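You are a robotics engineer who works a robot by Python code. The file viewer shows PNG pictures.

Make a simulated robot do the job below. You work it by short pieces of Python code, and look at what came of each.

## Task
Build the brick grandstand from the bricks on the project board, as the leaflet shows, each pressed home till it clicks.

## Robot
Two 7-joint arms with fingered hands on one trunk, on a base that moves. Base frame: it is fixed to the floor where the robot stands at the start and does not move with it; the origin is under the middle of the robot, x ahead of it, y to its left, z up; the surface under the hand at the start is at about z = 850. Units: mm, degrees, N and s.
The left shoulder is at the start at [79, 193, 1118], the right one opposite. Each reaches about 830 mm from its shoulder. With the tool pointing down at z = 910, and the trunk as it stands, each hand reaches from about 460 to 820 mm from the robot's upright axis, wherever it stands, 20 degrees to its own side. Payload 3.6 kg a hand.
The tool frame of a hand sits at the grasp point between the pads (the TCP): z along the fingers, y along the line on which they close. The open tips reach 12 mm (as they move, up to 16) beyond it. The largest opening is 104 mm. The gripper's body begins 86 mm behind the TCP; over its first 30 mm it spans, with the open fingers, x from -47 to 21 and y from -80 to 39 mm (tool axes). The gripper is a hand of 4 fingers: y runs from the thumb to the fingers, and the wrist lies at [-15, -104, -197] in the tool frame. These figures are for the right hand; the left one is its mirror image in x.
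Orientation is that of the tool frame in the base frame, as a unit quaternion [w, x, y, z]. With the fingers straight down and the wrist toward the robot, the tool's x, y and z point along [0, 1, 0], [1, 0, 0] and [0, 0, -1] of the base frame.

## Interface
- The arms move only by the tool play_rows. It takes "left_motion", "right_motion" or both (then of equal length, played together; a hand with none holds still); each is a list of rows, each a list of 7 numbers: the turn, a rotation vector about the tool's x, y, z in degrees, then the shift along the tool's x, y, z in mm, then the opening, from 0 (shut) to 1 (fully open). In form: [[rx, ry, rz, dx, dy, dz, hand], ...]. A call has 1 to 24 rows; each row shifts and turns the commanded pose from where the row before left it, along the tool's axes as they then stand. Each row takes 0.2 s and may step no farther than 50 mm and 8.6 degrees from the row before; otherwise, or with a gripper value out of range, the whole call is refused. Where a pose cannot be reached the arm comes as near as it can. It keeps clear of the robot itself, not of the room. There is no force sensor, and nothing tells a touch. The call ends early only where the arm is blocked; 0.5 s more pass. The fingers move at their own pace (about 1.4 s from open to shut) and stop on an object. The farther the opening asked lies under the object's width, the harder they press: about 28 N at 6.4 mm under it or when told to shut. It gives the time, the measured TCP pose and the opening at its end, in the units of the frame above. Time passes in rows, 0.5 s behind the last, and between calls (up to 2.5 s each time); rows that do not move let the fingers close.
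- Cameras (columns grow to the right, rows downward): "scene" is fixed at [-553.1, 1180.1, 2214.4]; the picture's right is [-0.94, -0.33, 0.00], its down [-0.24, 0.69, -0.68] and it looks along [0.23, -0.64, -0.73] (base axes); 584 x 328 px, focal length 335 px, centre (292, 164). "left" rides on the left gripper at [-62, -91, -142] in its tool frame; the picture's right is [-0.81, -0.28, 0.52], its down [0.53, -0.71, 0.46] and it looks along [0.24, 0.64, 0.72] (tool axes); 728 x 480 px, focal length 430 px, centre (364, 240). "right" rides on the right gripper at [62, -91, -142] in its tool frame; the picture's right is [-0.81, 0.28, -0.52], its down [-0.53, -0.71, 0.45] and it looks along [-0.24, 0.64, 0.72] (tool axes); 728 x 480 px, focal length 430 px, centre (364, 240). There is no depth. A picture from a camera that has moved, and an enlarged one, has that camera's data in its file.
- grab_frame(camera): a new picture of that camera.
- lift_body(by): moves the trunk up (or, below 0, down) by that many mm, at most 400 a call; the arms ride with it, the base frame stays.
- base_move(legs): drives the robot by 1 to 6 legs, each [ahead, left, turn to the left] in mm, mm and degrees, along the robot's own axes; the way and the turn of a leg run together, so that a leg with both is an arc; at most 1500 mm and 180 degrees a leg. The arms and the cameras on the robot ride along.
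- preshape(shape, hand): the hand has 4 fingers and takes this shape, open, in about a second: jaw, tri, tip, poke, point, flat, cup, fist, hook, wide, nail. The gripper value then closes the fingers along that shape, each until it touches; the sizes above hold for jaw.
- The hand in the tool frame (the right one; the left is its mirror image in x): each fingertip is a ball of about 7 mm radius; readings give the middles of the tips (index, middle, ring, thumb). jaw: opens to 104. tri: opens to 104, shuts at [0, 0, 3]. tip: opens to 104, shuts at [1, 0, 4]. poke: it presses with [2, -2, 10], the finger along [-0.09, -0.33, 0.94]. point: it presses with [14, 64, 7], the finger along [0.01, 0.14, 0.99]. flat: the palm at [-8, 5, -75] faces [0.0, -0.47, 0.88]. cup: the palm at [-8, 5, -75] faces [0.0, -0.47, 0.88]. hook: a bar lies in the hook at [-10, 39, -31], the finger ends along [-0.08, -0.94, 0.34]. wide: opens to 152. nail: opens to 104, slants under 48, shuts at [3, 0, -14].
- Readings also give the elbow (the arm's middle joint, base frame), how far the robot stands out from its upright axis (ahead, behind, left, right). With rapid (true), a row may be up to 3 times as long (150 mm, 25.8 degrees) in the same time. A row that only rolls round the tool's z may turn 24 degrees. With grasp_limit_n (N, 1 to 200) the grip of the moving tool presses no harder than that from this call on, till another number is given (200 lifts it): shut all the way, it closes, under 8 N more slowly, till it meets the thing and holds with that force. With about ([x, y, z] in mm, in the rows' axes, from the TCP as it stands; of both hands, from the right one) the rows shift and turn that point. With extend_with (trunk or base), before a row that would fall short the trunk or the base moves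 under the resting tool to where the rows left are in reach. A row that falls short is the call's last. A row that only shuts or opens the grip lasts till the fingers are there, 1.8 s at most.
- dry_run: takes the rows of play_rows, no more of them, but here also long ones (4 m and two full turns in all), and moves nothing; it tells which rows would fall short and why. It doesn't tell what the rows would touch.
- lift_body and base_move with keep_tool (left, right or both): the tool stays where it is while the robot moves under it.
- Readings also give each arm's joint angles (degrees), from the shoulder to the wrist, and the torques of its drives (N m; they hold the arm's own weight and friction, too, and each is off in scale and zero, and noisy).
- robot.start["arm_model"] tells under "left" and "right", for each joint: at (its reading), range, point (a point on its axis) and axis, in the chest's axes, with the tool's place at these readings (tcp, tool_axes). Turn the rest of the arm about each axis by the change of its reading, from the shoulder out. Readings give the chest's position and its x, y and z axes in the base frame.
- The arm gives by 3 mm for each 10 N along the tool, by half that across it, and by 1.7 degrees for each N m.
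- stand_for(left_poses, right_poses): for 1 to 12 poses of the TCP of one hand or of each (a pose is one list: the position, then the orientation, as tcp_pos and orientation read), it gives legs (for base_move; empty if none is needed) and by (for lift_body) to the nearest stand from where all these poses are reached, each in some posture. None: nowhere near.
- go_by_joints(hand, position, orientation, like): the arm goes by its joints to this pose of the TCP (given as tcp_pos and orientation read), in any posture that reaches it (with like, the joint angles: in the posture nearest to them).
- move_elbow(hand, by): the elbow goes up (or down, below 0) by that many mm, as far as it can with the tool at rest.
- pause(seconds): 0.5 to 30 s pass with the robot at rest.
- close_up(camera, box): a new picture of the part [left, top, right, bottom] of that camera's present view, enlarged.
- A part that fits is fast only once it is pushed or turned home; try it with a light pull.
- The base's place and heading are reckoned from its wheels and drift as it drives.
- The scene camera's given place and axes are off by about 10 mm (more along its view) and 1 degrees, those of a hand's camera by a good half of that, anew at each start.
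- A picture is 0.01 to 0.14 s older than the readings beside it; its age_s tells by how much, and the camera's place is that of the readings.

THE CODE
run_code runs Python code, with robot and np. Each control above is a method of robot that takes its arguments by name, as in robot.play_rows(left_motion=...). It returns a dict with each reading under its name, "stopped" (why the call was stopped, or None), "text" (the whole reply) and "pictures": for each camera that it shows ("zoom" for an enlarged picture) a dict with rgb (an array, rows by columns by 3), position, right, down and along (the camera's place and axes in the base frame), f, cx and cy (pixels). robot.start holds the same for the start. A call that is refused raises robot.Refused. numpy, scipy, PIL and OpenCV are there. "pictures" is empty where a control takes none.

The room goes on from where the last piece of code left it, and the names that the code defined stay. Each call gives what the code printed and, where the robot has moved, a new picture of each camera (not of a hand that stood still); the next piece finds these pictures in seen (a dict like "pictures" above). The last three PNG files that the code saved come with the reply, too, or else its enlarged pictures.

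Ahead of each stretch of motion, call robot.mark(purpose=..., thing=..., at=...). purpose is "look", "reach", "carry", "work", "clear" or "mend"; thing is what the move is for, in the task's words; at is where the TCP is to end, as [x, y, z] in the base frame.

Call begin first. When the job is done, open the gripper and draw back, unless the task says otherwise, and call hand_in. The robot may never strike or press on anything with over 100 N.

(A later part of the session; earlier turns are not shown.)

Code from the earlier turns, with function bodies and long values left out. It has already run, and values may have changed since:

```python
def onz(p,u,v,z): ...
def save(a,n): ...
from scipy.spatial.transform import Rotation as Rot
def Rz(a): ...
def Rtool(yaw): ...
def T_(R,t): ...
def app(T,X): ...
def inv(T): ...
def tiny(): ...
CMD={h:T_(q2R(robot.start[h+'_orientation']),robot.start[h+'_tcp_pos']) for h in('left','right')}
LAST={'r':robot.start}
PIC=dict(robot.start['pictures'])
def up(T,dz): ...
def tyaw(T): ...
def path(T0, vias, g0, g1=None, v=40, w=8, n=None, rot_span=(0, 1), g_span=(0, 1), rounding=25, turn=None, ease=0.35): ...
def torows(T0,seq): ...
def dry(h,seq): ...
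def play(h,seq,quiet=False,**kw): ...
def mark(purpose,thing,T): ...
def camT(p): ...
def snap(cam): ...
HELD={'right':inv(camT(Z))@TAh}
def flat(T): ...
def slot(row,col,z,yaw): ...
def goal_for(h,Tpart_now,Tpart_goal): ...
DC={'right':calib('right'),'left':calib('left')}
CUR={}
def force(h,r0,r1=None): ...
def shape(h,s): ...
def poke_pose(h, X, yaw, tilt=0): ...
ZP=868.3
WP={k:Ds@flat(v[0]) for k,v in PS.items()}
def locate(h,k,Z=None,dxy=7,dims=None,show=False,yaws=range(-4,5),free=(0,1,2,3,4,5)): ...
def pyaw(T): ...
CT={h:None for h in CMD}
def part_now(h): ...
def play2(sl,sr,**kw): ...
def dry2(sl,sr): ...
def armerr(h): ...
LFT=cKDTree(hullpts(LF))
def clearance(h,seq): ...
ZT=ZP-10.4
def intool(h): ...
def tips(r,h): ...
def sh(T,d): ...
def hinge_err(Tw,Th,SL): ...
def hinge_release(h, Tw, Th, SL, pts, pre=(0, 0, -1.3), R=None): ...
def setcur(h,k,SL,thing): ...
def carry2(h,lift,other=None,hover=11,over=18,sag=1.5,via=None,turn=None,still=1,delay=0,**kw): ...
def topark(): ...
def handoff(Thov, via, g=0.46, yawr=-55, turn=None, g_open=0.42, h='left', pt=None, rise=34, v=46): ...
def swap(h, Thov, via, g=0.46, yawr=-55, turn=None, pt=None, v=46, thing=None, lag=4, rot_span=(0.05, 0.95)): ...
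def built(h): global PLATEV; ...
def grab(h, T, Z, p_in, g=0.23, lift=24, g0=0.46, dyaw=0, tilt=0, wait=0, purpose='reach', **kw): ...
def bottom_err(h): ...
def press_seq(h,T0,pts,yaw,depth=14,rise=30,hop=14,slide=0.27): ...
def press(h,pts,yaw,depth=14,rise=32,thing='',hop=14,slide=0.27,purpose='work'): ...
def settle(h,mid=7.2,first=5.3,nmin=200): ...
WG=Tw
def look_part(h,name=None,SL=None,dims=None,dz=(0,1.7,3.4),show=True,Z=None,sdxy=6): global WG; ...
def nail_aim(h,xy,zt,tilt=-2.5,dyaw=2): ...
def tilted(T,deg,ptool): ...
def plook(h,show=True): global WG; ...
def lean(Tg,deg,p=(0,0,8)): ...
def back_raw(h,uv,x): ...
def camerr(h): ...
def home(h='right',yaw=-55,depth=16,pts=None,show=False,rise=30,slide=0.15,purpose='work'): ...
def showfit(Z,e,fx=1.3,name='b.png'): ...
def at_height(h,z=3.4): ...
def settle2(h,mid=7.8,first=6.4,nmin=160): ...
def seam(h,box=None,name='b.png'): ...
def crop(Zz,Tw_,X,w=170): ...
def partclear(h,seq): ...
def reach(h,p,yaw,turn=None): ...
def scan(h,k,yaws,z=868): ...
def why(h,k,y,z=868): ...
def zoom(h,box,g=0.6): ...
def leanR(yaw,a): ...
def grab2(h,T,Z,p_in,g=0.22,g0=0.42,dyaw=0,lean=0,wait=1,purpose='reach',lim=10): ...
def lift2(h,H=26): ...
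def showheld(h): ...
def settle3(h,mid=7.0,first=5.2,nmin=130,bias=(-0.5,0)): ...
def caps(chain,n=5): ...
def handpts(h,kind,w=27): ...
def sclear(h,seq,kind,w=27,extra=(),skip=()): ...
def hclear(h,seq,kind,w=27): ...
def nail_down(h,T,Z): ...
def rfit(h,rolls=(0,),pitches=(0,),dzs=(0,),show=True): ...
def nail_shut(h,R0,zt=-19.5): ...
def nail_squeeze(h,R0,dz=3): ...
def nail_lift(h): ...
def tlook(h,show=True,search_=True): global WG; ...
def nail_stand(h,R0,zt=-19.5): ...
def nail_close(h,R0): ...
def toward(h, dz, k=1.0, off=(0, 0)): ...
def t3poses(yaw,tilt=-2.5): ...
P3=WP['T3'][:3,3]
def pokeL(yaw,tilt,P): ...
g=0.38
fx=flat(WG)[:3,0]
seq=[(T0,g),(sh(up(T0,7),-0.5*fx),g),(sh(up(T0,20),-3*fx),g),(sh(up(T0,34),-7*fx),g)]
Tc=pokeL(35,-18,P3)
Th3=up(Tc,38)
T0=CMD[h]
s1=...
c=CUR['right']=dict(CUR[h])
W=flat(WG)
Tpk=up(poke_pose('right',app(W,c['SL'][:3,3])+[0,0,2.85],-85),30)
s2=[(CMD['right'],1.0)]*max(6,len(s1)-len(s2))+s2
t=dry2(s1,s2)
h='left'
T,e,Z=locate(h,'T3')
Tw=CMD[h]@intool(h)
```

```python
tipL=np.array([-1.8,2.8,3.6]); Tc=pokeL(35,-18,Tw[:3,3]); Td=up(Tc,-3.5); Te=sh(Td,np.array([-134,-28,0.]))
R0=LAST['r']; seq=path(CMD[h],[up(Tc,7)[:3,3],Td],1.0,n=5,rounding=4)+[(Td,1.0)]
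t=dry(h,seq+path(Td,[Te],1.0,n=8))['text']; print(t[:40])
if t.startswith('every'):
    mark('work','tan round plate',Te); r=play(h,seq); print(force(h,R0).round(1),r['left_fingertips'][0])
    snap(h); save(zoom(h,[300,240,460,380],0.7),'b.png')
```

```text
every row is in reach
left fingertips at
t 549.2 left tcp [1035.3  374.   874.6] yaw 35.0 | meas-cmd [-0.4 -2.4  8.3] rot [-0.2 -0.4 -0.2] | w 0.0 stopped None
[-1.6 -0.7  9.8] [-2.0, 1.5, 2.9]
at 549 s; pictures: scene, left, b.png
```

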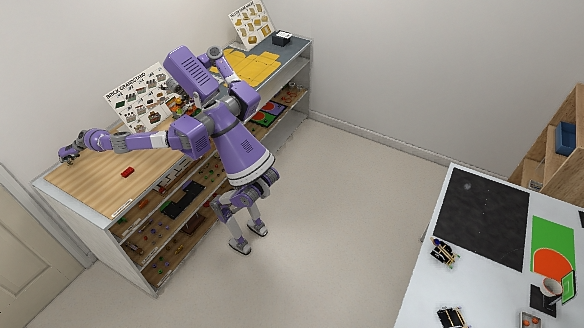

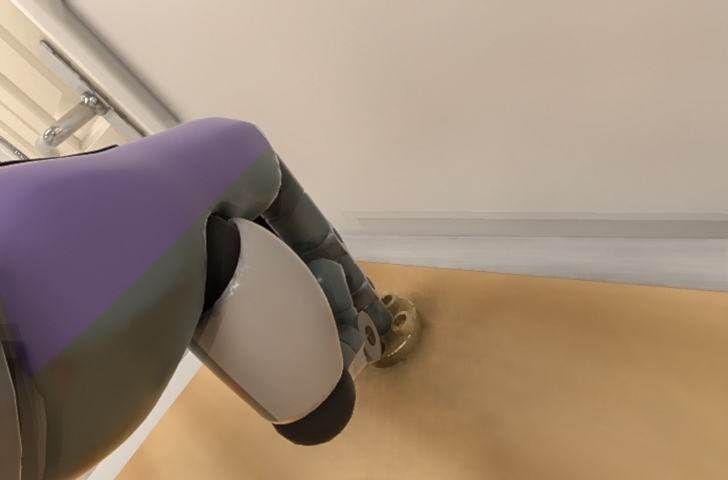

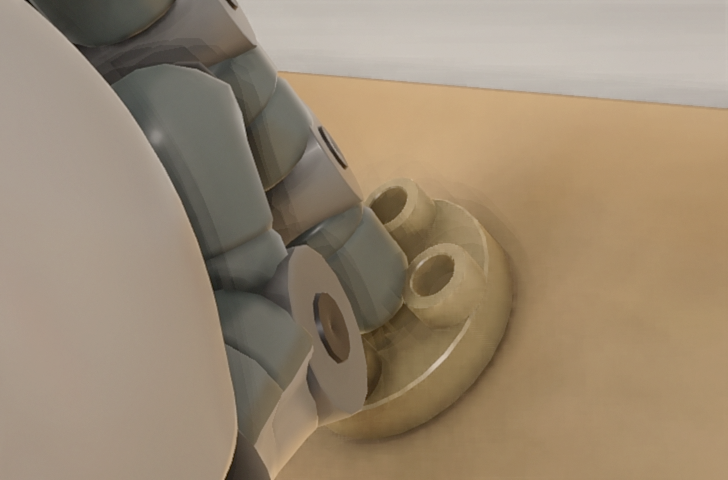

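```python
Te=up(Te,1.0); r=play(h,path(CMD[h],[Te],1.0,n=8)); print(force(h,R0).round(1),r['left_fingertips'][0])
snap(h); Xp=app(camT(PIC[h])@inv(CT[h]),np.array(r['left_fingertips'][0])); print(Xp.round(1))
T0=CMD[h]; Rn=Rtool(49.8); Th_=T_(Rn,np.array([Xp[0],Xp[1],904.])-Rn@np.array([-1.8,-3,0.]))
seq=path(T0,[up(T0,16)[:3,3],Th_],1.0,n=5,rot_span=(0.25,1),rounding=6); t=dry(h,seq)['text']; print(t[:40])
if t.startswith('every'):
    mark('reach','tan round plate',up(Th_,-55)); play(h,seq); shape(h,'nail')
    WP['T3']=T_(Rz(48.8),[Xp[0],Xp[1],868.3]); T,e,Z=locate(h,'T3',show=True,yaws=range(-30,31,2))
```

```text
t 551.3 left tcp [901.9 347.3 874.8] yaw 34.9 | meas-cmd [ 0.2 -1.1  7.5] rot [-0.1 -0.8 -0.2] | w 0.0 stopped None
[7.1 4.3 6.5] [-2.5, 3.0, 3.9]
[907.6 347.4 871.4]
every row is in reach
left fingertips at
t 552.8 left tcp [906.6 349.3 906. ] yaw 49.5 | meas-cmd [-1.5 -1.6  2. ] rot [-0.3  0.2 -0.3] | w 0.0 stopped None
nail 99.3 [[-0.3, 57.7, 2.4], [8.1, -2.9, -47.3], [25.1, -6.8, -54.8], [-0.4, -57.5, 2.4]] None
T3 pos [909.71 353.51 868.5 ] yaw 48.78 tilt(x,y) [ 0.75 -0.04] studs 2 edges 100 moved [2.1 6.1 0.2]
at 554 s; pictures: scene, left, b.png
```

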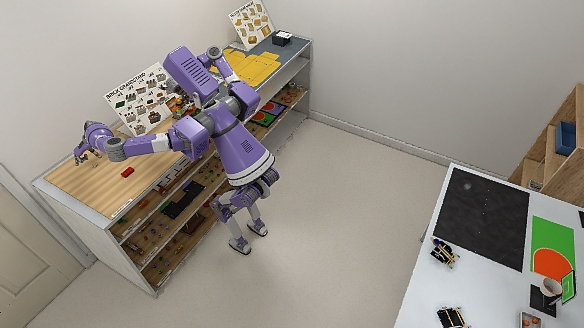

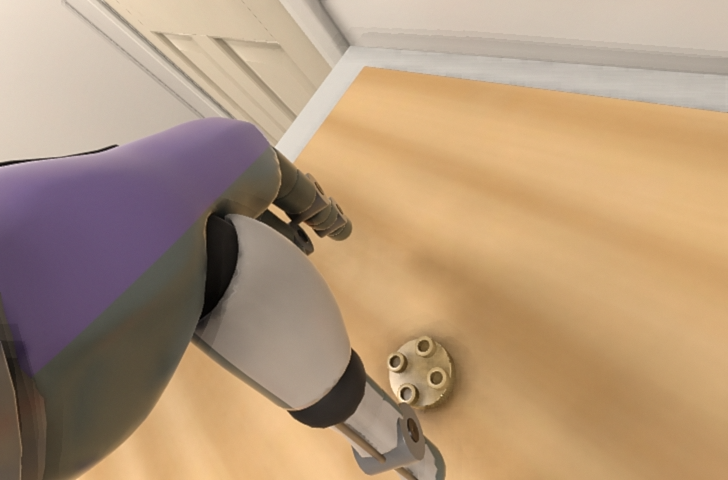

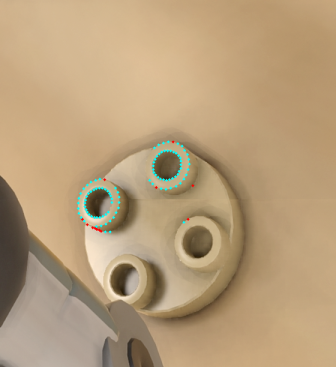

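```python
WP['T3']=T_(Rz(48.8),[899.2,341.5,868.3]); T,e,Z=locate(h,'T3',dxy=3)
if e['n']>200: R0=nail_down(h,T,Z)
```

```text
T3 pos [899.13 341.21 869.09] yaw 48.57 tilt(x,y) [0.25 0.37] studs 4 edges 231 moved [-0.1 -0.3  0.8]
reach ok ['E 462']
t 555.6 left tcp [900.3 344.8 861.7] yaw 49.5 | meas-cmd [-0.1 -1.5  4.2] rot [-0.2  0.2 -0.3] | w 43.8 stopped None
t 555.6 w 43.8 idx [-1.3, 29.4, -13.4] th [-0.7, -30.4, -14.5] ring z -54.8 [13.27, -2.5, 6.02, -1.11, -0.5, -0.02, -0.05]
n 230 [900.7 341.5 869.5] yaw 48.2 roll(near up) 0.1 pitch(left up) -0.2 in tool [-0.8 -2.9 -7.2]
tips in part frame: idx [32.   0.1  7.5] thumb [-27.8  -0.5   6.1]
at 556 s; pictures: scene, left, _.png, a.png
```

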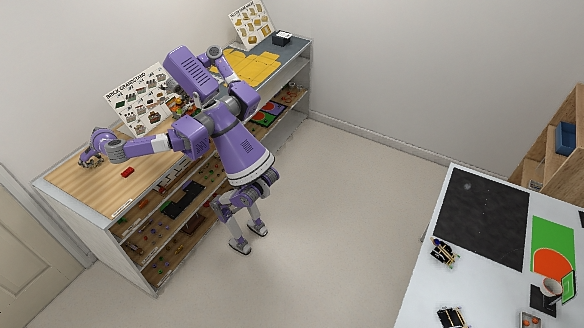

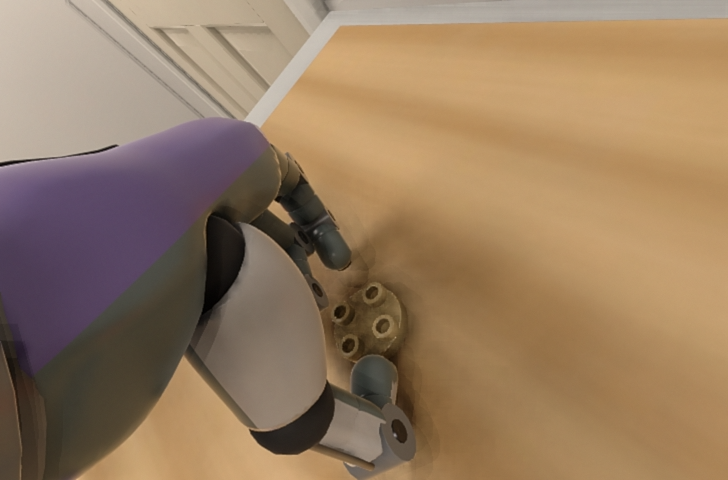

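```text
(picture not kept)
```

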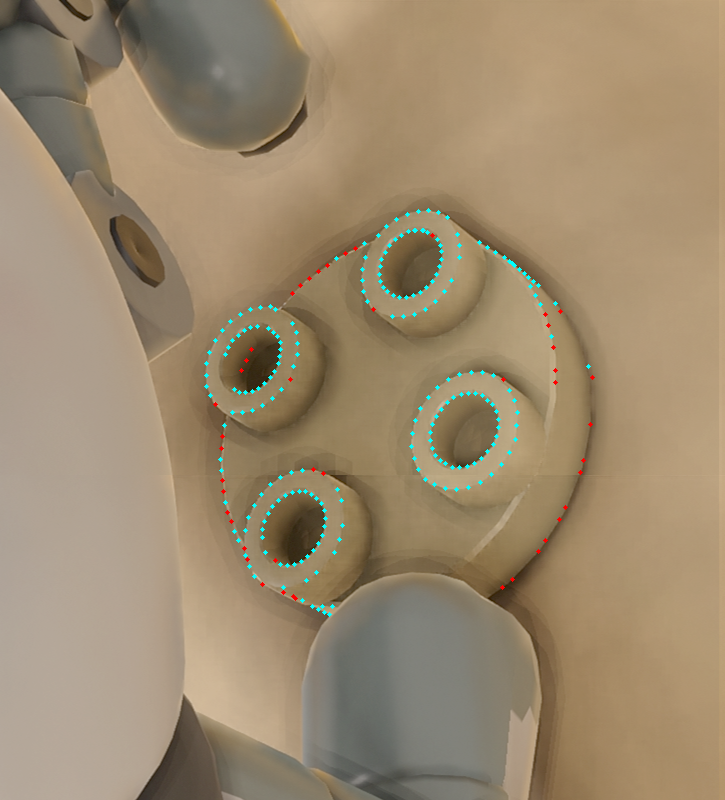

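```python
dx=nail_stand(h,R0,zt=-19); print('dx',round(dx,1))
if abs(dx)<1.4: nail_close(h,R0)
```

```text
t 556.5 left tcp [899.1 344.1 853.6] yaw 49.5 | meas-cmd [-0.9 -3.3  7.8] rot [-0.4  0.1 -0.2] | w 43.8 stopped None
t 556.5 w 43.8 idx [-1.3, 29.4, -13.4] th [-0.7, -30.4, -14.5] ring z -54.8 [-1.5 -1.2  6.9]
n 203 [899.9 340.3 869.5] yaw 48.3 roll(near up) 0.3 pitch(left up) -0.1 in tool [ -1.6  -2.  -15.2]
tips in part frame: idx [31.4  0.9 -0.5] thumb [-28.4   0.4  -1.9]
dx 0.2
t 558.0 w 27.0 idx [-2.7, 19.2, -14.0] th [-1.9, -23.8, -15.1] ring z -59.7 [-2.4 -1.9  6. ]
n 184 [899.7 340.  870.1] yaw 49.0 roll(near up) 0.6 pitch(left up) 0.2 in tool [ -1.8  -2.  -16.3]
tips in part frame: idx [21.3 -0.8 -1.3] thumb [-21.7  -0.3  -2.2]
at 558 s; pictures: scene, left, _.png, a.png
```

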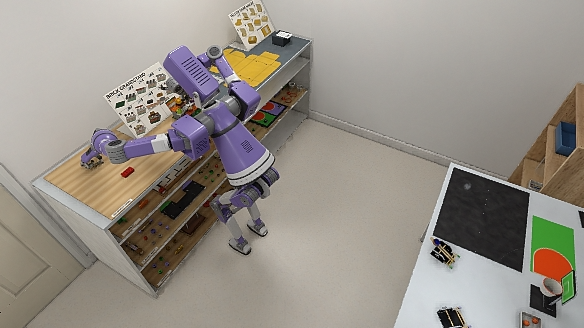

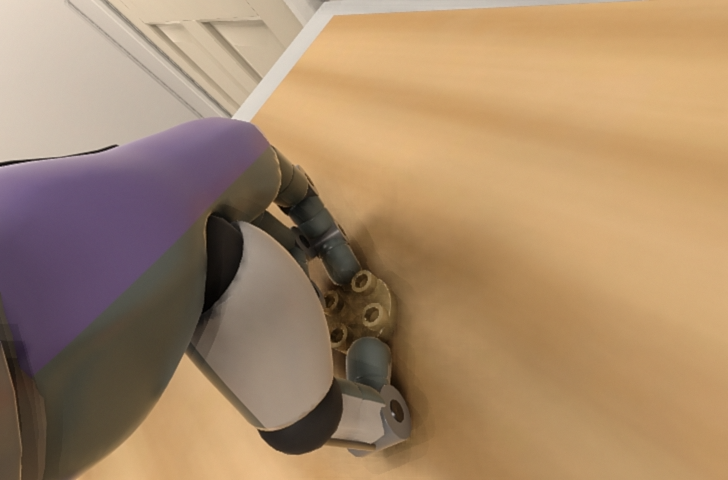

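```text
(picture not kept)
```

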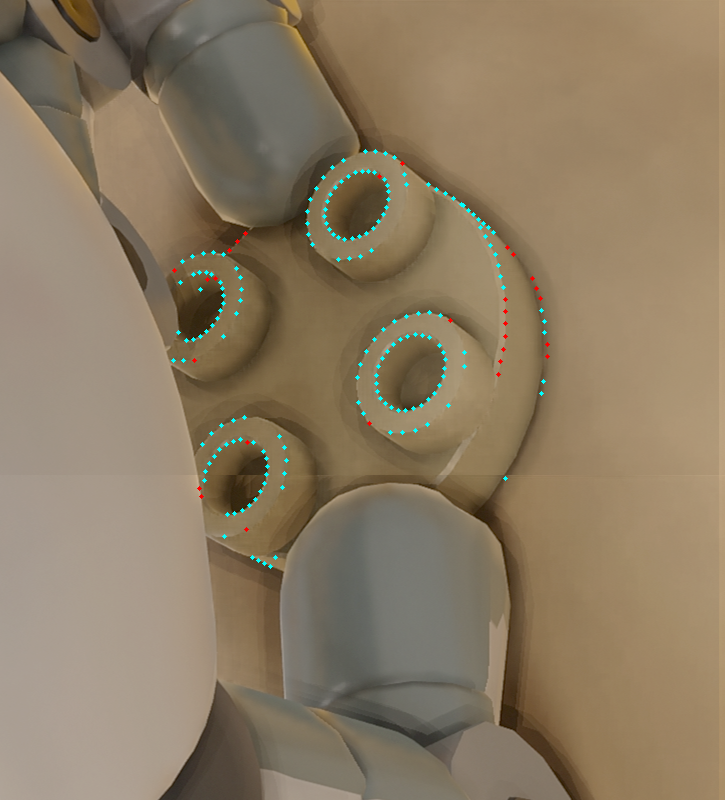

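```python
T1=up(tilted(CMD[h],-1.0,[0,-22,-5]),-3.8)
r=play(h,[(T1,0.0),(T1,0.0)],grasp_limit_n=6); print(tips(r,h),force(h,R0).round(1)); T=rfit(h,rolls=(0,10,-10),dzs=(0,2))
tilt_=np.degrees(np.arccos(T[2,2])); rz=LAST['r'][h+'_fingertips'][2][2]
if rz>-62.5:
    r=play(h,[(CMD[h],0.0)],quiet=True); print(tips(r,h)); rz=r[h+'_fingertips'][2][2]
if tilt_<4 and rz<-62 and 24.5<LAST['r'][h+'_grip_width']<29.5: nail_lift(h)
```

```text
t 558.8 left tcp [899.2 343.2 852.6] yaw 49.3 | meas-cmd [-0.8 -4.2 10.2] rot [-0.4 -0.3 -0.4] | w 27.5 stopped None
t 558.8 w 27.5 idx [-2.1, 20.0, -13.8] th [-0.8, -22.3, -15.6] ring z -64.3 [-3.  -3.3 12.3]
n 188 [900.4 340.9 868.2] yaw 48.8 roll(near up) 0.4 pitch(left up) 0.1 in tool [ -0.8   0.  -15.6]
tips in part frame: idx [20.1 -1.1 -0.5] thumb [-22.3  -0.2  -1.4]
t 560.3 left tcp [899.  345.1 875.2] yaw 49.4 | meas-cmd [-1.  -2.3  2.8] rot [-0.1 -0.  -0.3] | w 25.8 stopped None
t 560.3 w 25.8 idx [-1.8, 21.1, -12.9] th [-1.7, -21.7, -15.6] ring z -64.6
n 219 [900.9 342.4 889.4] yaw 50.2 roll(near up) 2.3 pitch(left up) 4.3 in tool [ -1.8  -0.  -13. ]
tips in part frame: idx [21.  -0.1  2. ] thumb [-21.8   0.5   0.3]
at 560 s; pictures: scene, left, _.png, a.png
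```

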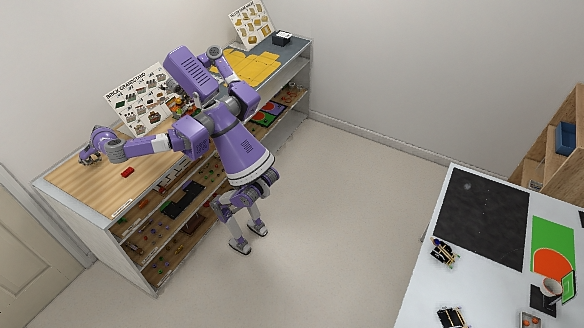

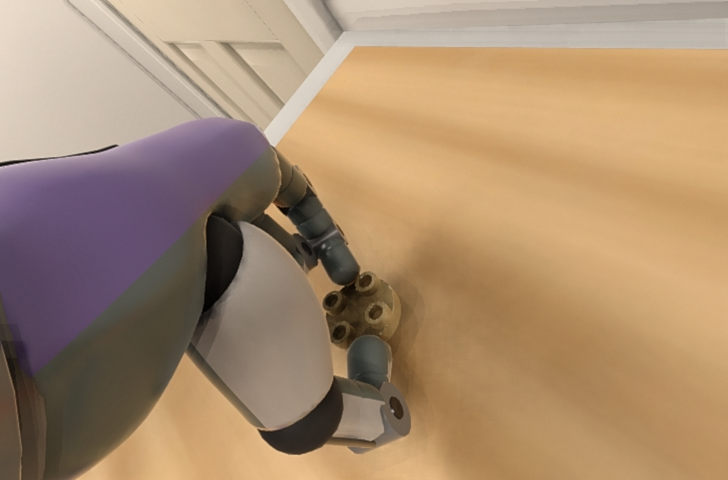

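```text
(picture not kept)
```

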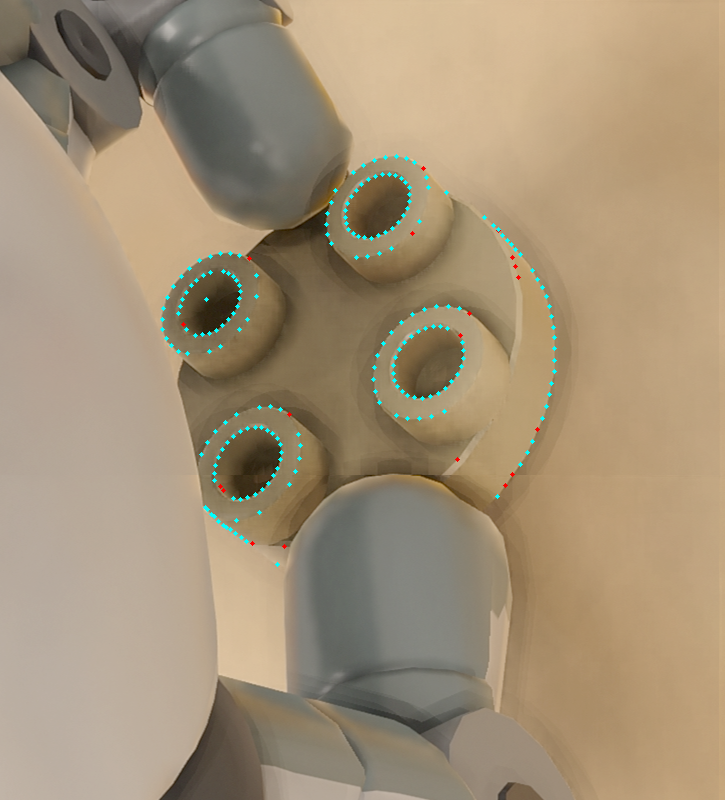

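```python
c=CUR[h]; c['SL']=slot(3.5,0.5,70.4,0); W=flat(WG); W[2,3]=ZP; Tn=part_now(h)
Tp=goal_for(h,Tn,W@c['SL']); Tv=up(Tp,13); print(Tp[:3,3].round(1),tyaw(Tp))
seq=path(CMD[h],[[870,310,905],[735,110,945],[665,-100,955],up(Tv,12)[:3,3],Tv],0.0,v=42,w=6,rounding=50,rot_span=(0.1,0.8)); seq=seq[:-1]+path(seq[-2][0],[Tv],0.0,n=2); seq+=[seq[-1]]
PK=T_(Rtool(-75),np.array([590,-410,970.])); sr=path(CMD['right'],[[598,-250,975],PK],1.0,v=35)
print(len(seq),clearance(h,seq),sclear(h,seq[10:]+[(up(Tp,3.4),0)],'nail'),sclear('right',sr,'poke')); t=dry2(seq+[(Tp,0.0)],sr); print(t[:140])
if t.startswith('every'):
    mark('carry','tan round plate',Tp); r=play2(seq,sr); print(tips(r,h)); tlook(h)
```

```text
[ 656.6 -161.9  925.6] -6.558391920162483
19 leaflet 75 wall 156 ['Gr 138', 'Gr 104', 'Gr 73', 'Gr 47', 'Gr 29', 'Gr 23', 'Gr 18', 'Gr 13', 'Gr 13', 'Gr 5'] ['T1 36', 'T2 38', 'T2 36', 'T2 46', 'T2 70', 'T2 87', 'T2 96']
every row is in reach
left fingertips at the last pose, as now bent (base frame): [[671.0, -165.0, 944.0], [647.0, -147.0, 987.0], [646.0, -
t 564.6 left tcp [ 653.8 -161.5  942.2] yaw -6.8 | meas-cmd [-2.8  0.4  3.6] rot [ 0.2 -0.2 -0.2] | w 0.3 stopped None
t 564.6 right tcp [ 590.4 -406.8  970.8] yaw -75.2 | meas-cmd [0.4 3.2 0.8] rot [ 0.2  0.4 -0.2] | w 0.0 stopped None
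t 564.6 w 0.3 idx [-5.1, 3.4, -13.0] th [-1.9, -8.5, -15.2] ring z -62.8
n 14 [ 654.6 -162.2  955.4] yaw 0.6 roll(near up) -2.9 pitch(left up) -0.2 in tool [ -1.    1.4 -12.9]
tips in part frame: idx [ 1.4 -4.2  0.5] thumb [-10.    0.6   1.9]
plate pos [ 648.28 -226.98  867.02] yaw -6.16 tilt(x,y) [ 0.21 -0.03] 61 0.26 | held n 18 slip d [-1.16 -0.49  1.88] rot [0.51 0.06 1.88]
   ERR d [-2.21  0.47 19.82] rot [ 0.41 -3.01  8.6 ] | torq [13.8, 1.12, 6.07, -0.86, -0.66, -0.1, -0.06]
slip d [0.27 0.14 1.76] rot [ 0.15 -2.8   8.75] bottom [-1.67  0.58 19.84]
at 565 s; pictures: scene, right, left, _.png, a.png
```

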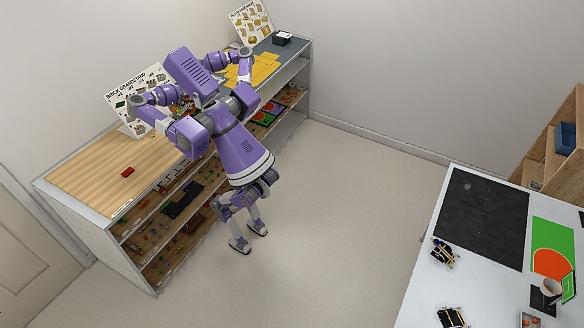

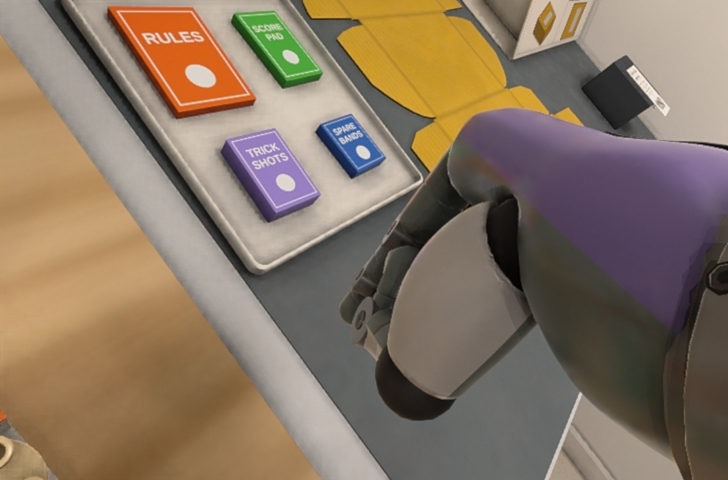

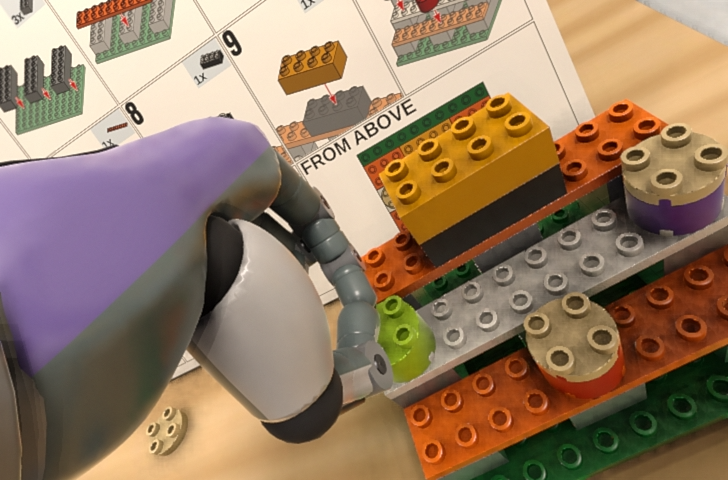

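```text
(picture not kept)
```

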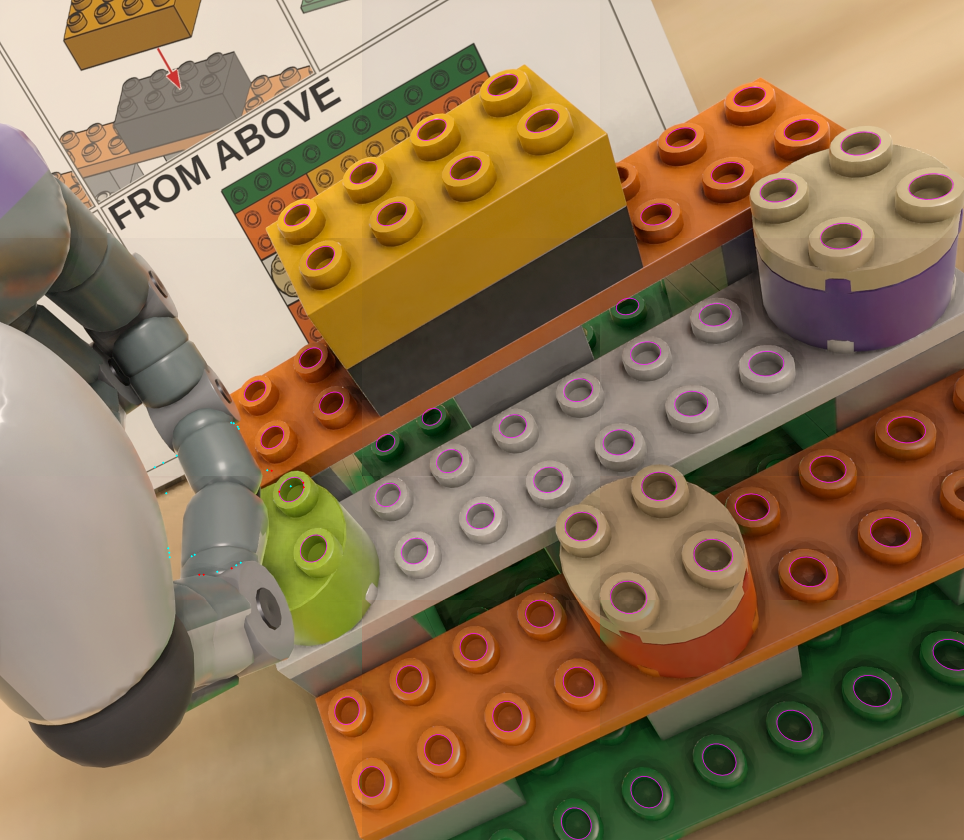

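```python
p=dict(PIC[h]); C_=camT(p)@DC[h]; p['position']=C_[:3,3]; p['right'],p['down'],p['along']=C_[:3,:3].T
X=onz(p,160,429,868.3); print(X.round(1))
best=None
for y0 in (0,22,45,67):
    WP['T3']=T_(Rz(y0),X)
    try:
        T,e,Z=locate(h,'T3',dxy=7,yaws=range(-12,13,3))
        if best is None or e['n']>best[1]['n']: best=(T,e,Z)
    except Exception as ex: print(ex)
T,e,Z=best; WP['T3']=flat(T); showfit(Z,e,2.0)
print('to leaflet foot',LFT.query(T[:3,3])[0].round(0))
for k in range(-2,2):
    yaw=pyaw(flat(T))+90*k; R=Rtool(yaw+1)@Rot.from_euler('x',-2.5,degrees=True).as_matrix(); Tg=T_(R,T[:3,3]-R@np.array([-1.8,-3,-17]))
    seq=path(CMD[h],[up(CMD[h],10)[:3,3],up(Tg,70)],0.42,n=8,turn=yaw+1-tyaw(CMD[h]))+[(up(Tg,-6),0.42)]
    print(round(yaw),clearance(h,[(Tg,0)]),hclear(h,[(Tg,0)],'nail',44),sclear(h,[(Tg,0)],'nail',44),robot.dry_run(left_motion=torows(CMD[h],seq))['text'].split('\n')[0][:200])
```

```text
[738.7  30.7 868.3]
T3 pos [738.39  30.39 868.  ] yaw 13.74 tilt(x,y) [0.19 0.04] studs 4 edges 169 moved [-0.3 -0.3 -0.3]
T3 pos [738.6   30.66 867.77] yaw 13.81 tilt(x,y) [ 0.15 -0.02] studs 4 edges 182 moved [-0.1 -0.  -0.5]
T3 pos [743.3   33.38 861.24] yaw 35.90 tilt(x,y) [-0.91 -1.93] studs 1 edges 61 moved [ 4.6  2.7 -7.1]
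T3 pos [734.16  25.45 869.4 ] yaw 81.15 tilt(x,y) [ 0.66 -0.22] studs 1 edges 54 moved [-4.5 -5.2  1.1]
Traceback (most recent call last):
  File "code311", line 11, in <module>
    print('to leaflet foot',LFT.query(T[:3,3])[0].round(0))
                            ^^^^^^^^^^^^^^^^^^^^^^^^^^^
AttributeError: 'float' object has no attribute 'round'
at 565 s; pictures: b.png
```

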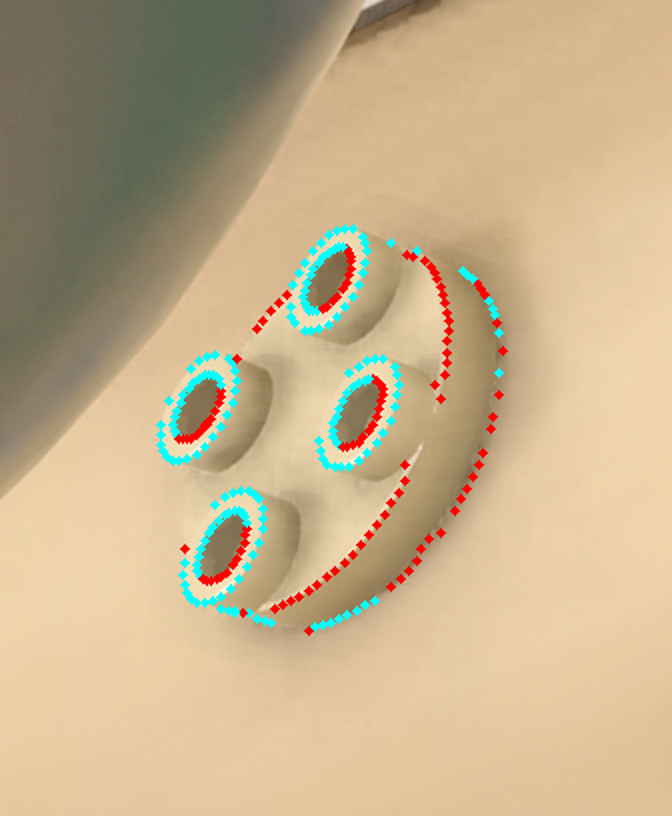

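```python
print('to leaflet',round(float(LFT.query(T[:3,3])[0])))
for k in range(-2,2):
    yaw=pyaw(flat(T))+90*k; R=Rtool(yaw+1)@Rot.from_euler('x',-2.5,degrees=True).as_matrix(); Tg=T_(R,T[:3,3]-R@np.array([-1.8,-3,-17]))
    seq=path(CMD[h],[up(CMD[h],10)[:3,3],up(Tg,70)],0.42,n=8,turn=yaw+1-tyaw(CMD[h]))+[(up(Tg,-6),0.42)]
    print(round(yaw),clearance(h,[(Tg,0)]),hclear(h,[(Tg,0)],'nail',44),sclear(h,[(Tg,0)],'nail',44),robot.dry_run(left_motion=torows(CMD[h],seq))['text'].split('\n')[0][:200])
tiny()
```

```text
to leaflet 50
-166 leaflet -16 wall 114 [-1] ['O2 135'] every row is in reach
-76 leaflet -1 wall 225 [16] ['E 122'] every row is in reach
14 leaflet 4 wall 227 [2] ['O2 146'] every row is in reach
104 leaflet -7 wall 157 [19] ['E 123'] every row is in reach
at 565 s; pictures: scene, _.png
```

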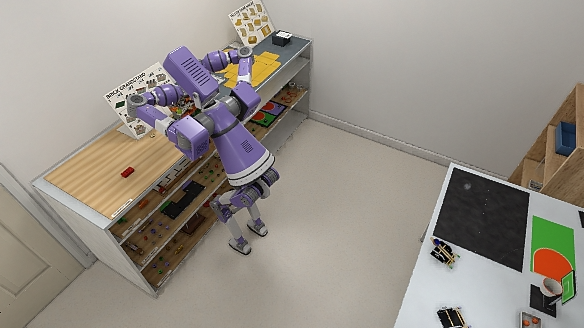

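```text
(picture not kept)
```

```python
R=Rtool(-75.2); Thov=T_(R,np.array([738.6,30.7,892.])-R@np.array([-1.8,-3,0.]))
seq=path(CMD[h],[[665,-110,950],[725,15,925],Thov],0.0,0.42,v=34,w=8.4,rounding=40,rot_span=(0.1,0.9),g_span=(0.1,0.5))
print(len(seq),clearance(h,seq),hclear(h,seq,'nail',44),sclear(h,seq[:5],'nail',44)); t=dry(h,seq)['text']; print(t[:40])
if t.startswith('every'):
    mark('mend','tan round plate',up(Thov,-42)); play(h,seq,grasp_limit_n=200); T,e,Z=locate(h,'T3',dxy=5,show=True)
```

```text
11 leaflet 18 wall 224 [84, 86, 86, 82, 77, 72, 68, 63, 52, 41, 35] ['O2 18', 'O2 27', 'O2 41', 'O2 53', 'O2 65']
every row is in reach
left fingertips at
t 567.3 left tcp [740.2  29.2 897.7] yaw -75.5 | meas-cmd [-0.9  0.9  5.7] rot [-0.3  0.2 -0.3] | w 43.7 stopped None
T3 pos [739.8   30.74 868.89] yaw 13.64 tilt(x,y) [-0.07 -0.08] studs 3 edges 234 moved [1.2 0.1 1.1]
at 567 s; pictures: scene, left, b.png
```

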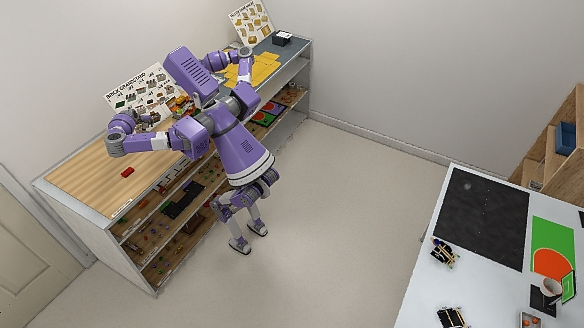

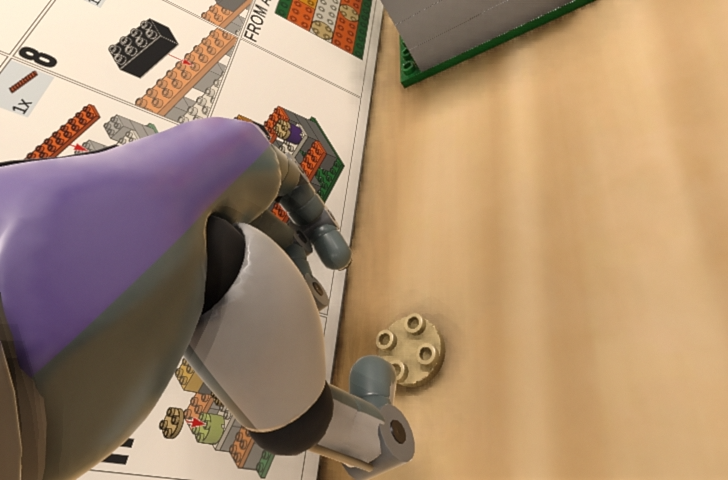

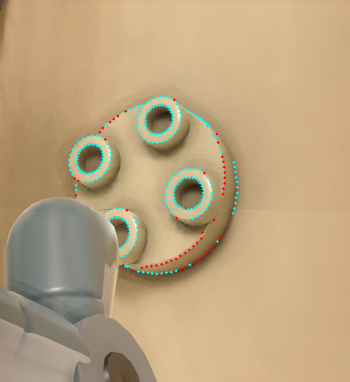

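```python
p=dict(PIC[h]); C_=camT(p)@DC[h]; p['position']=C_[:3,3]; p['right'],p['down'],p['along']=C_[:3,:3].T
for uv in [(384,8),(350,260),(319,476)]:
    X=onz(p,uv[0],uv[1],ZT); print(X.round(1),'model foot x',round(714+0.212*(X[1]+318),1))
mark('mend','tan round plate',up(CMD[h],-42)); R0=nail_down(h,T,Z); print(hclear(h,[(up(CMD[h],-8),0)],'nail',44))
```

```text
[ 725.  -272.4  857.9] model foot x 723.7
[772.7 -33.7 857.9] model foot x 774.3
[795.6  75.7 857.9] model foot x 797.5
reach ok ['E 123']
t 569.0 left tcp [739.6  28.8 857.4] yaw -75.5 | meas-cmd [-2.  -0.1  2.9] rot [-0.1  0.1 -0.6] | w 43.7 stopped None
t 569.0 w 43.7 idx [-2.0, 29.3, -13.9] th [-1.1, -30.0, -14.1] ring z -55.8 [12.76, -1.41, 6.58, -0.15, 0.12, 0.73, 0.02]
n 231 [739.1  30.4 868.8] yaw -76.3 roll(near up) 0.4 pitch(left up) -0.2 in tool [ -1.3  -3.8 -10.3]
tips in part frame: idx [32.8 -0.3  5.2] thumb [-26.4  -0.2   2.5]
[14]
at 569 s; pictures: scene, left, _.png, a.png
```

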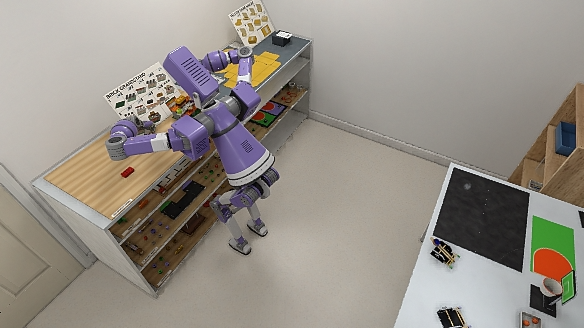

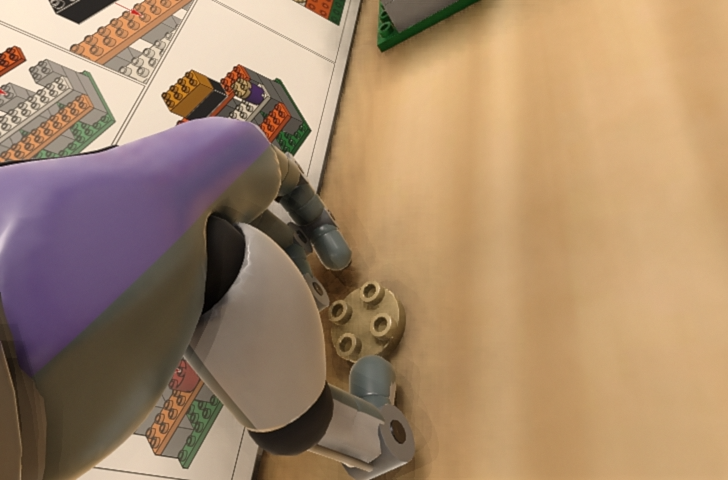

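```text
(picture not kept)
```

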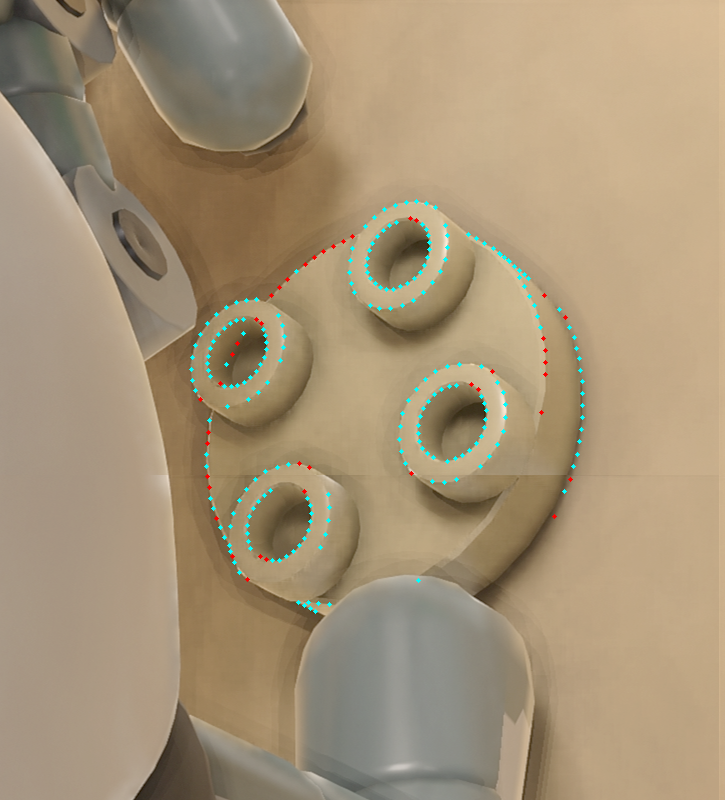

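```python
dx=nail_stand(h,R0,zt=-20); print('dx',round(dx,1))
if abs(dx)<1.4:
    r=play(h,[(CMD[h],0.0)],grasp_limit_n=4,quiet=True); F=force(h,R0); print(tips(r,h),F.round(1))
    T=rfit(h,rolls=(0,10,-10),dzs=(0,2),show=False)
    if np.degrees(np.arccos(T[2,2]))<4:
        T1=up(CMD[h],-np.clip((12.5-F[2])/1.5,0.5,4.5))
        r=play(h,[(T1,0.0),(T1,0.0)],grasp_limit_n=6); print(tips(r,h),force(h,R0).round(1)); T=rfit(h,rolls=(0,10,-10),dzs=(0,2))
```

```text
t 570.2 left tcp [740.2  29.5 853.9] yaw -74.9 | meas-cmd [-1.9  0.1  9.1] rot [ 0.1 -0.1 -0.2] | w 43.6 stopped None
t 570.2 w 43.6 idx [-2.0, 29.3, -13.9] th [-1.1, -30.0, -14.1] ring z -55.8 [-0.8  2.8  8.5]
n 222 [740.2  30.5 870.8] yaw -76.3 roll(near up) 0.4 pitch(left up) -0.3 in tool [ -1.5  -3.7 -15.3]
tips in part frame: idx [33.   0.3  0.1] thumb [-26.2  -0.2  -2.5]
dx 0.3
t 571.5 w 28.0 idx [-3.0, 18.2, -14.2] th [-1.9, -24.0, -16.0] ring z -58.5 [0.1 3.  6.8]
n 195 [740.5  29.3 869.1] yaw -76.3 roll(near up) 0.3 pitch(left up) -0.1 in tool [ -1.9  -3.  -16.4]
tips in part frame: idx [21.3 -0.6 -1.2] thumb [-21.   -0.5  -1.4]
t 572.3 left tcp [739.9  28.6 851.9] yaw -74.9 | meas-cmd [-2.2 -0.8 10.9] rot [ 0.1 -0.1 -0.2] | w 27.1 stopped None
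t 572.3 w 27.1 idx [-2.2, 18.8, -13.7] th [-1.5, -22.8, -16.5] ring z -64.3 [-1.7  5.7 14.5]
n 211 [740.1  29.5 869.6] yaw -75.3 roll(near up) 0.4 pitch(left up) -0.0 in tool [ -1.9  -1.7 -16.4]
tips in part frame: idx [20.6 -0.2 -1.8] thumb [-21.1   0.2  -1. ]
at 572 s; pictures: scene, left, _.png, a.png
```

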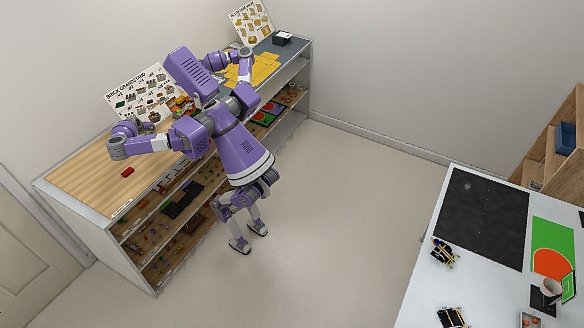

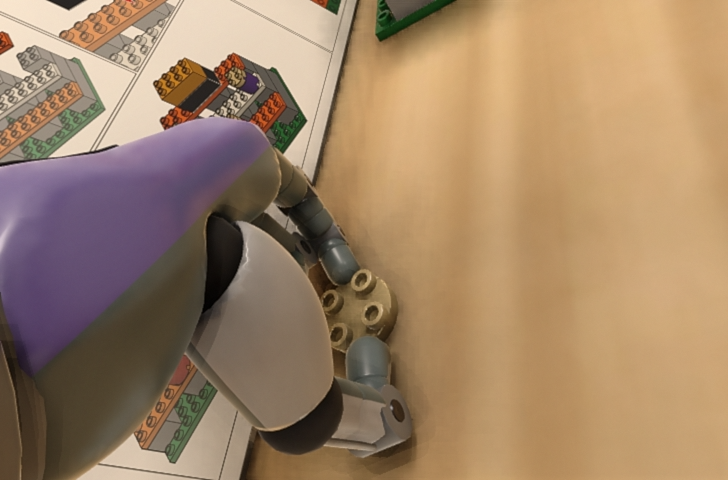

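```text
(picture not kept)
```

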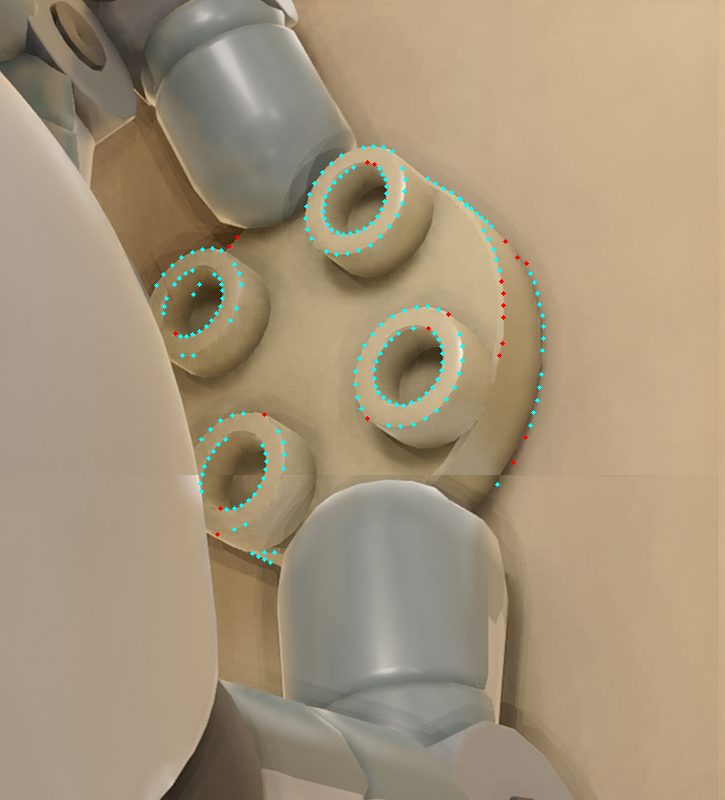

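```python
T0=CMD[h]; mark('mend','tan round plate',up(T0,26))
r=play(h,[(up(T0,z),0.0) for z in (4,8,12,16,21,26)]); print(tips(r,h)); T=rfit(h,rolls=(0,10,-10),pitches=(0,8,-8))
```

```text
t 574.0 left tcp [740.6  27.5 870.7] yaw -75.1 | meas-cmd [-1.5 -1.9  3.7] rot [-0.1  0.1 -0.3] | w 25.8 stopped None
t 574.0 w 25.8 idx [-2.2, 18.8, -13.7] th [-2.1, -23.1, -14.5] ring z -66.3
n 194 [739.7  26.9 883.6] yaw -74.7 roll(near up) 1.4 pitch(left up) 3.0 in tool [ -2.1  -1.1 -12.8]
tips in part frame: idx [19.8 -0.1  2.3] thumb [-22.1   0.1   0.1]
at 574 s; pictures: scene, left, _.png, a.png
```

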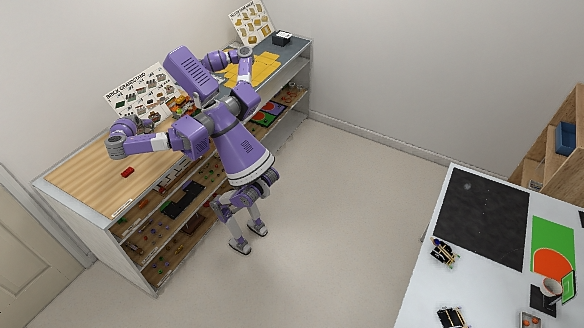

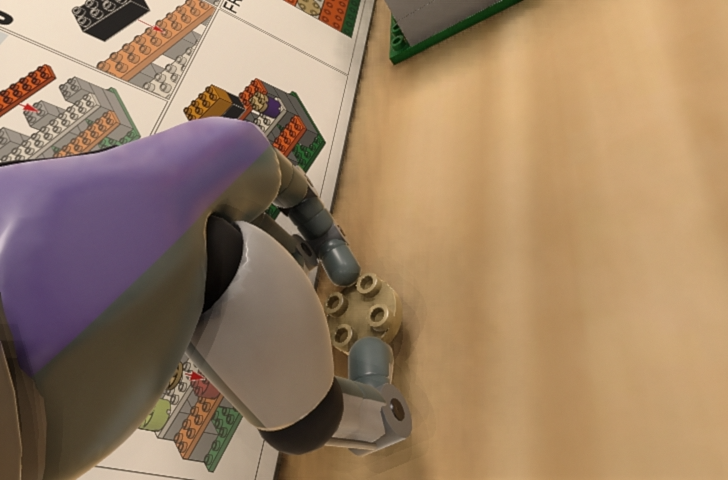

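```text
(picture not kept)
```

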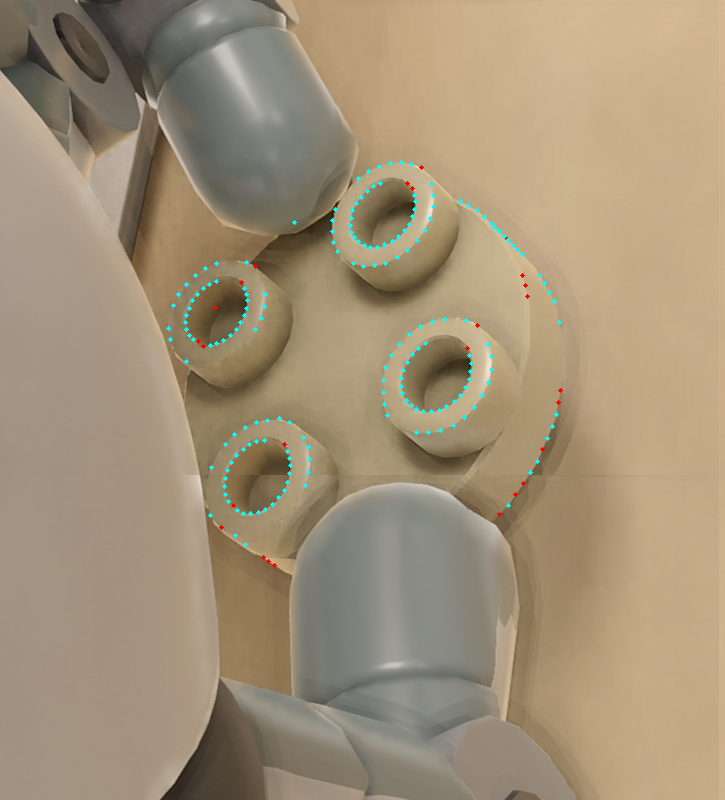

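```python
T0=CMD[h]; Tl_=tilted(T0,3.0,[0,-1,-8]); Td=up(Tl_,-20.0); mark('mend','tan round plate',Td); print(hclear(h,[(Td,0)],'nail'))
r=play(h,[(up(Tl_,-7),0.0),(up(Tl_,-13),0.0),(up(Tl_,-17),0.0),(Td,0.0)]); print(tips(r,h),force(h,R0).round(1))
HELD[h]=HELD[h]@T_(Rot.from_euler('y',-4,degrees=True).as_matrix(),[0,0,2]); T=rfit(h,rolls=(0,5,-5),pitches=(0,-3),dzs=(0,))
```

```text
[12]
t 575.1 left tcp [740.7  30.3 853. ] yaw -75.1 | meas-cmd [-1.3  0.5  6. ] rot [-0.2  0.  -0.3] | w 25.8 stopped None
t 575.1 w 25.8 idx [-3.0, 18.8, -14.1] th [-1.4, -24.0, -14.6] ring z -66.3 [-0.8  1.7  5.7]
n 214 [740.8  29.3 868.5] yaw -74.9 roll(near up) 0.3 pitch(left up) -0.1 in tool [ -2.2  -2.6 -14.6]
tips in part frame: idx [21.4 -0.9 -0.5] thumb [-21.4   0.8   0.1]
at 575 s; pictures: scene, left, _.png, a.png
```

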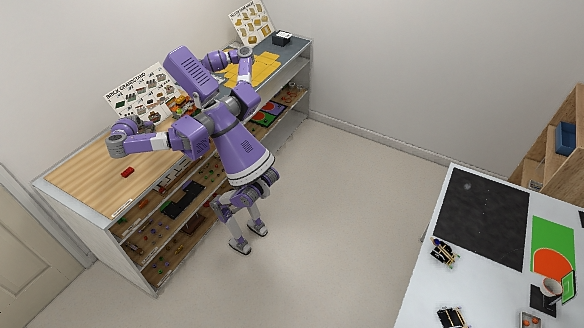

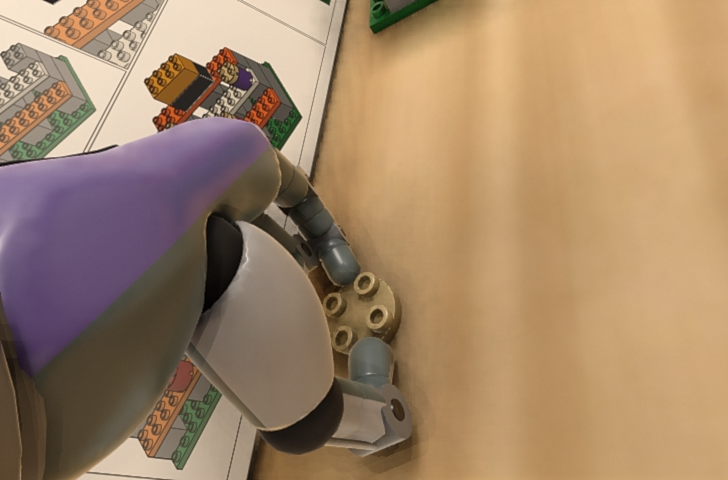

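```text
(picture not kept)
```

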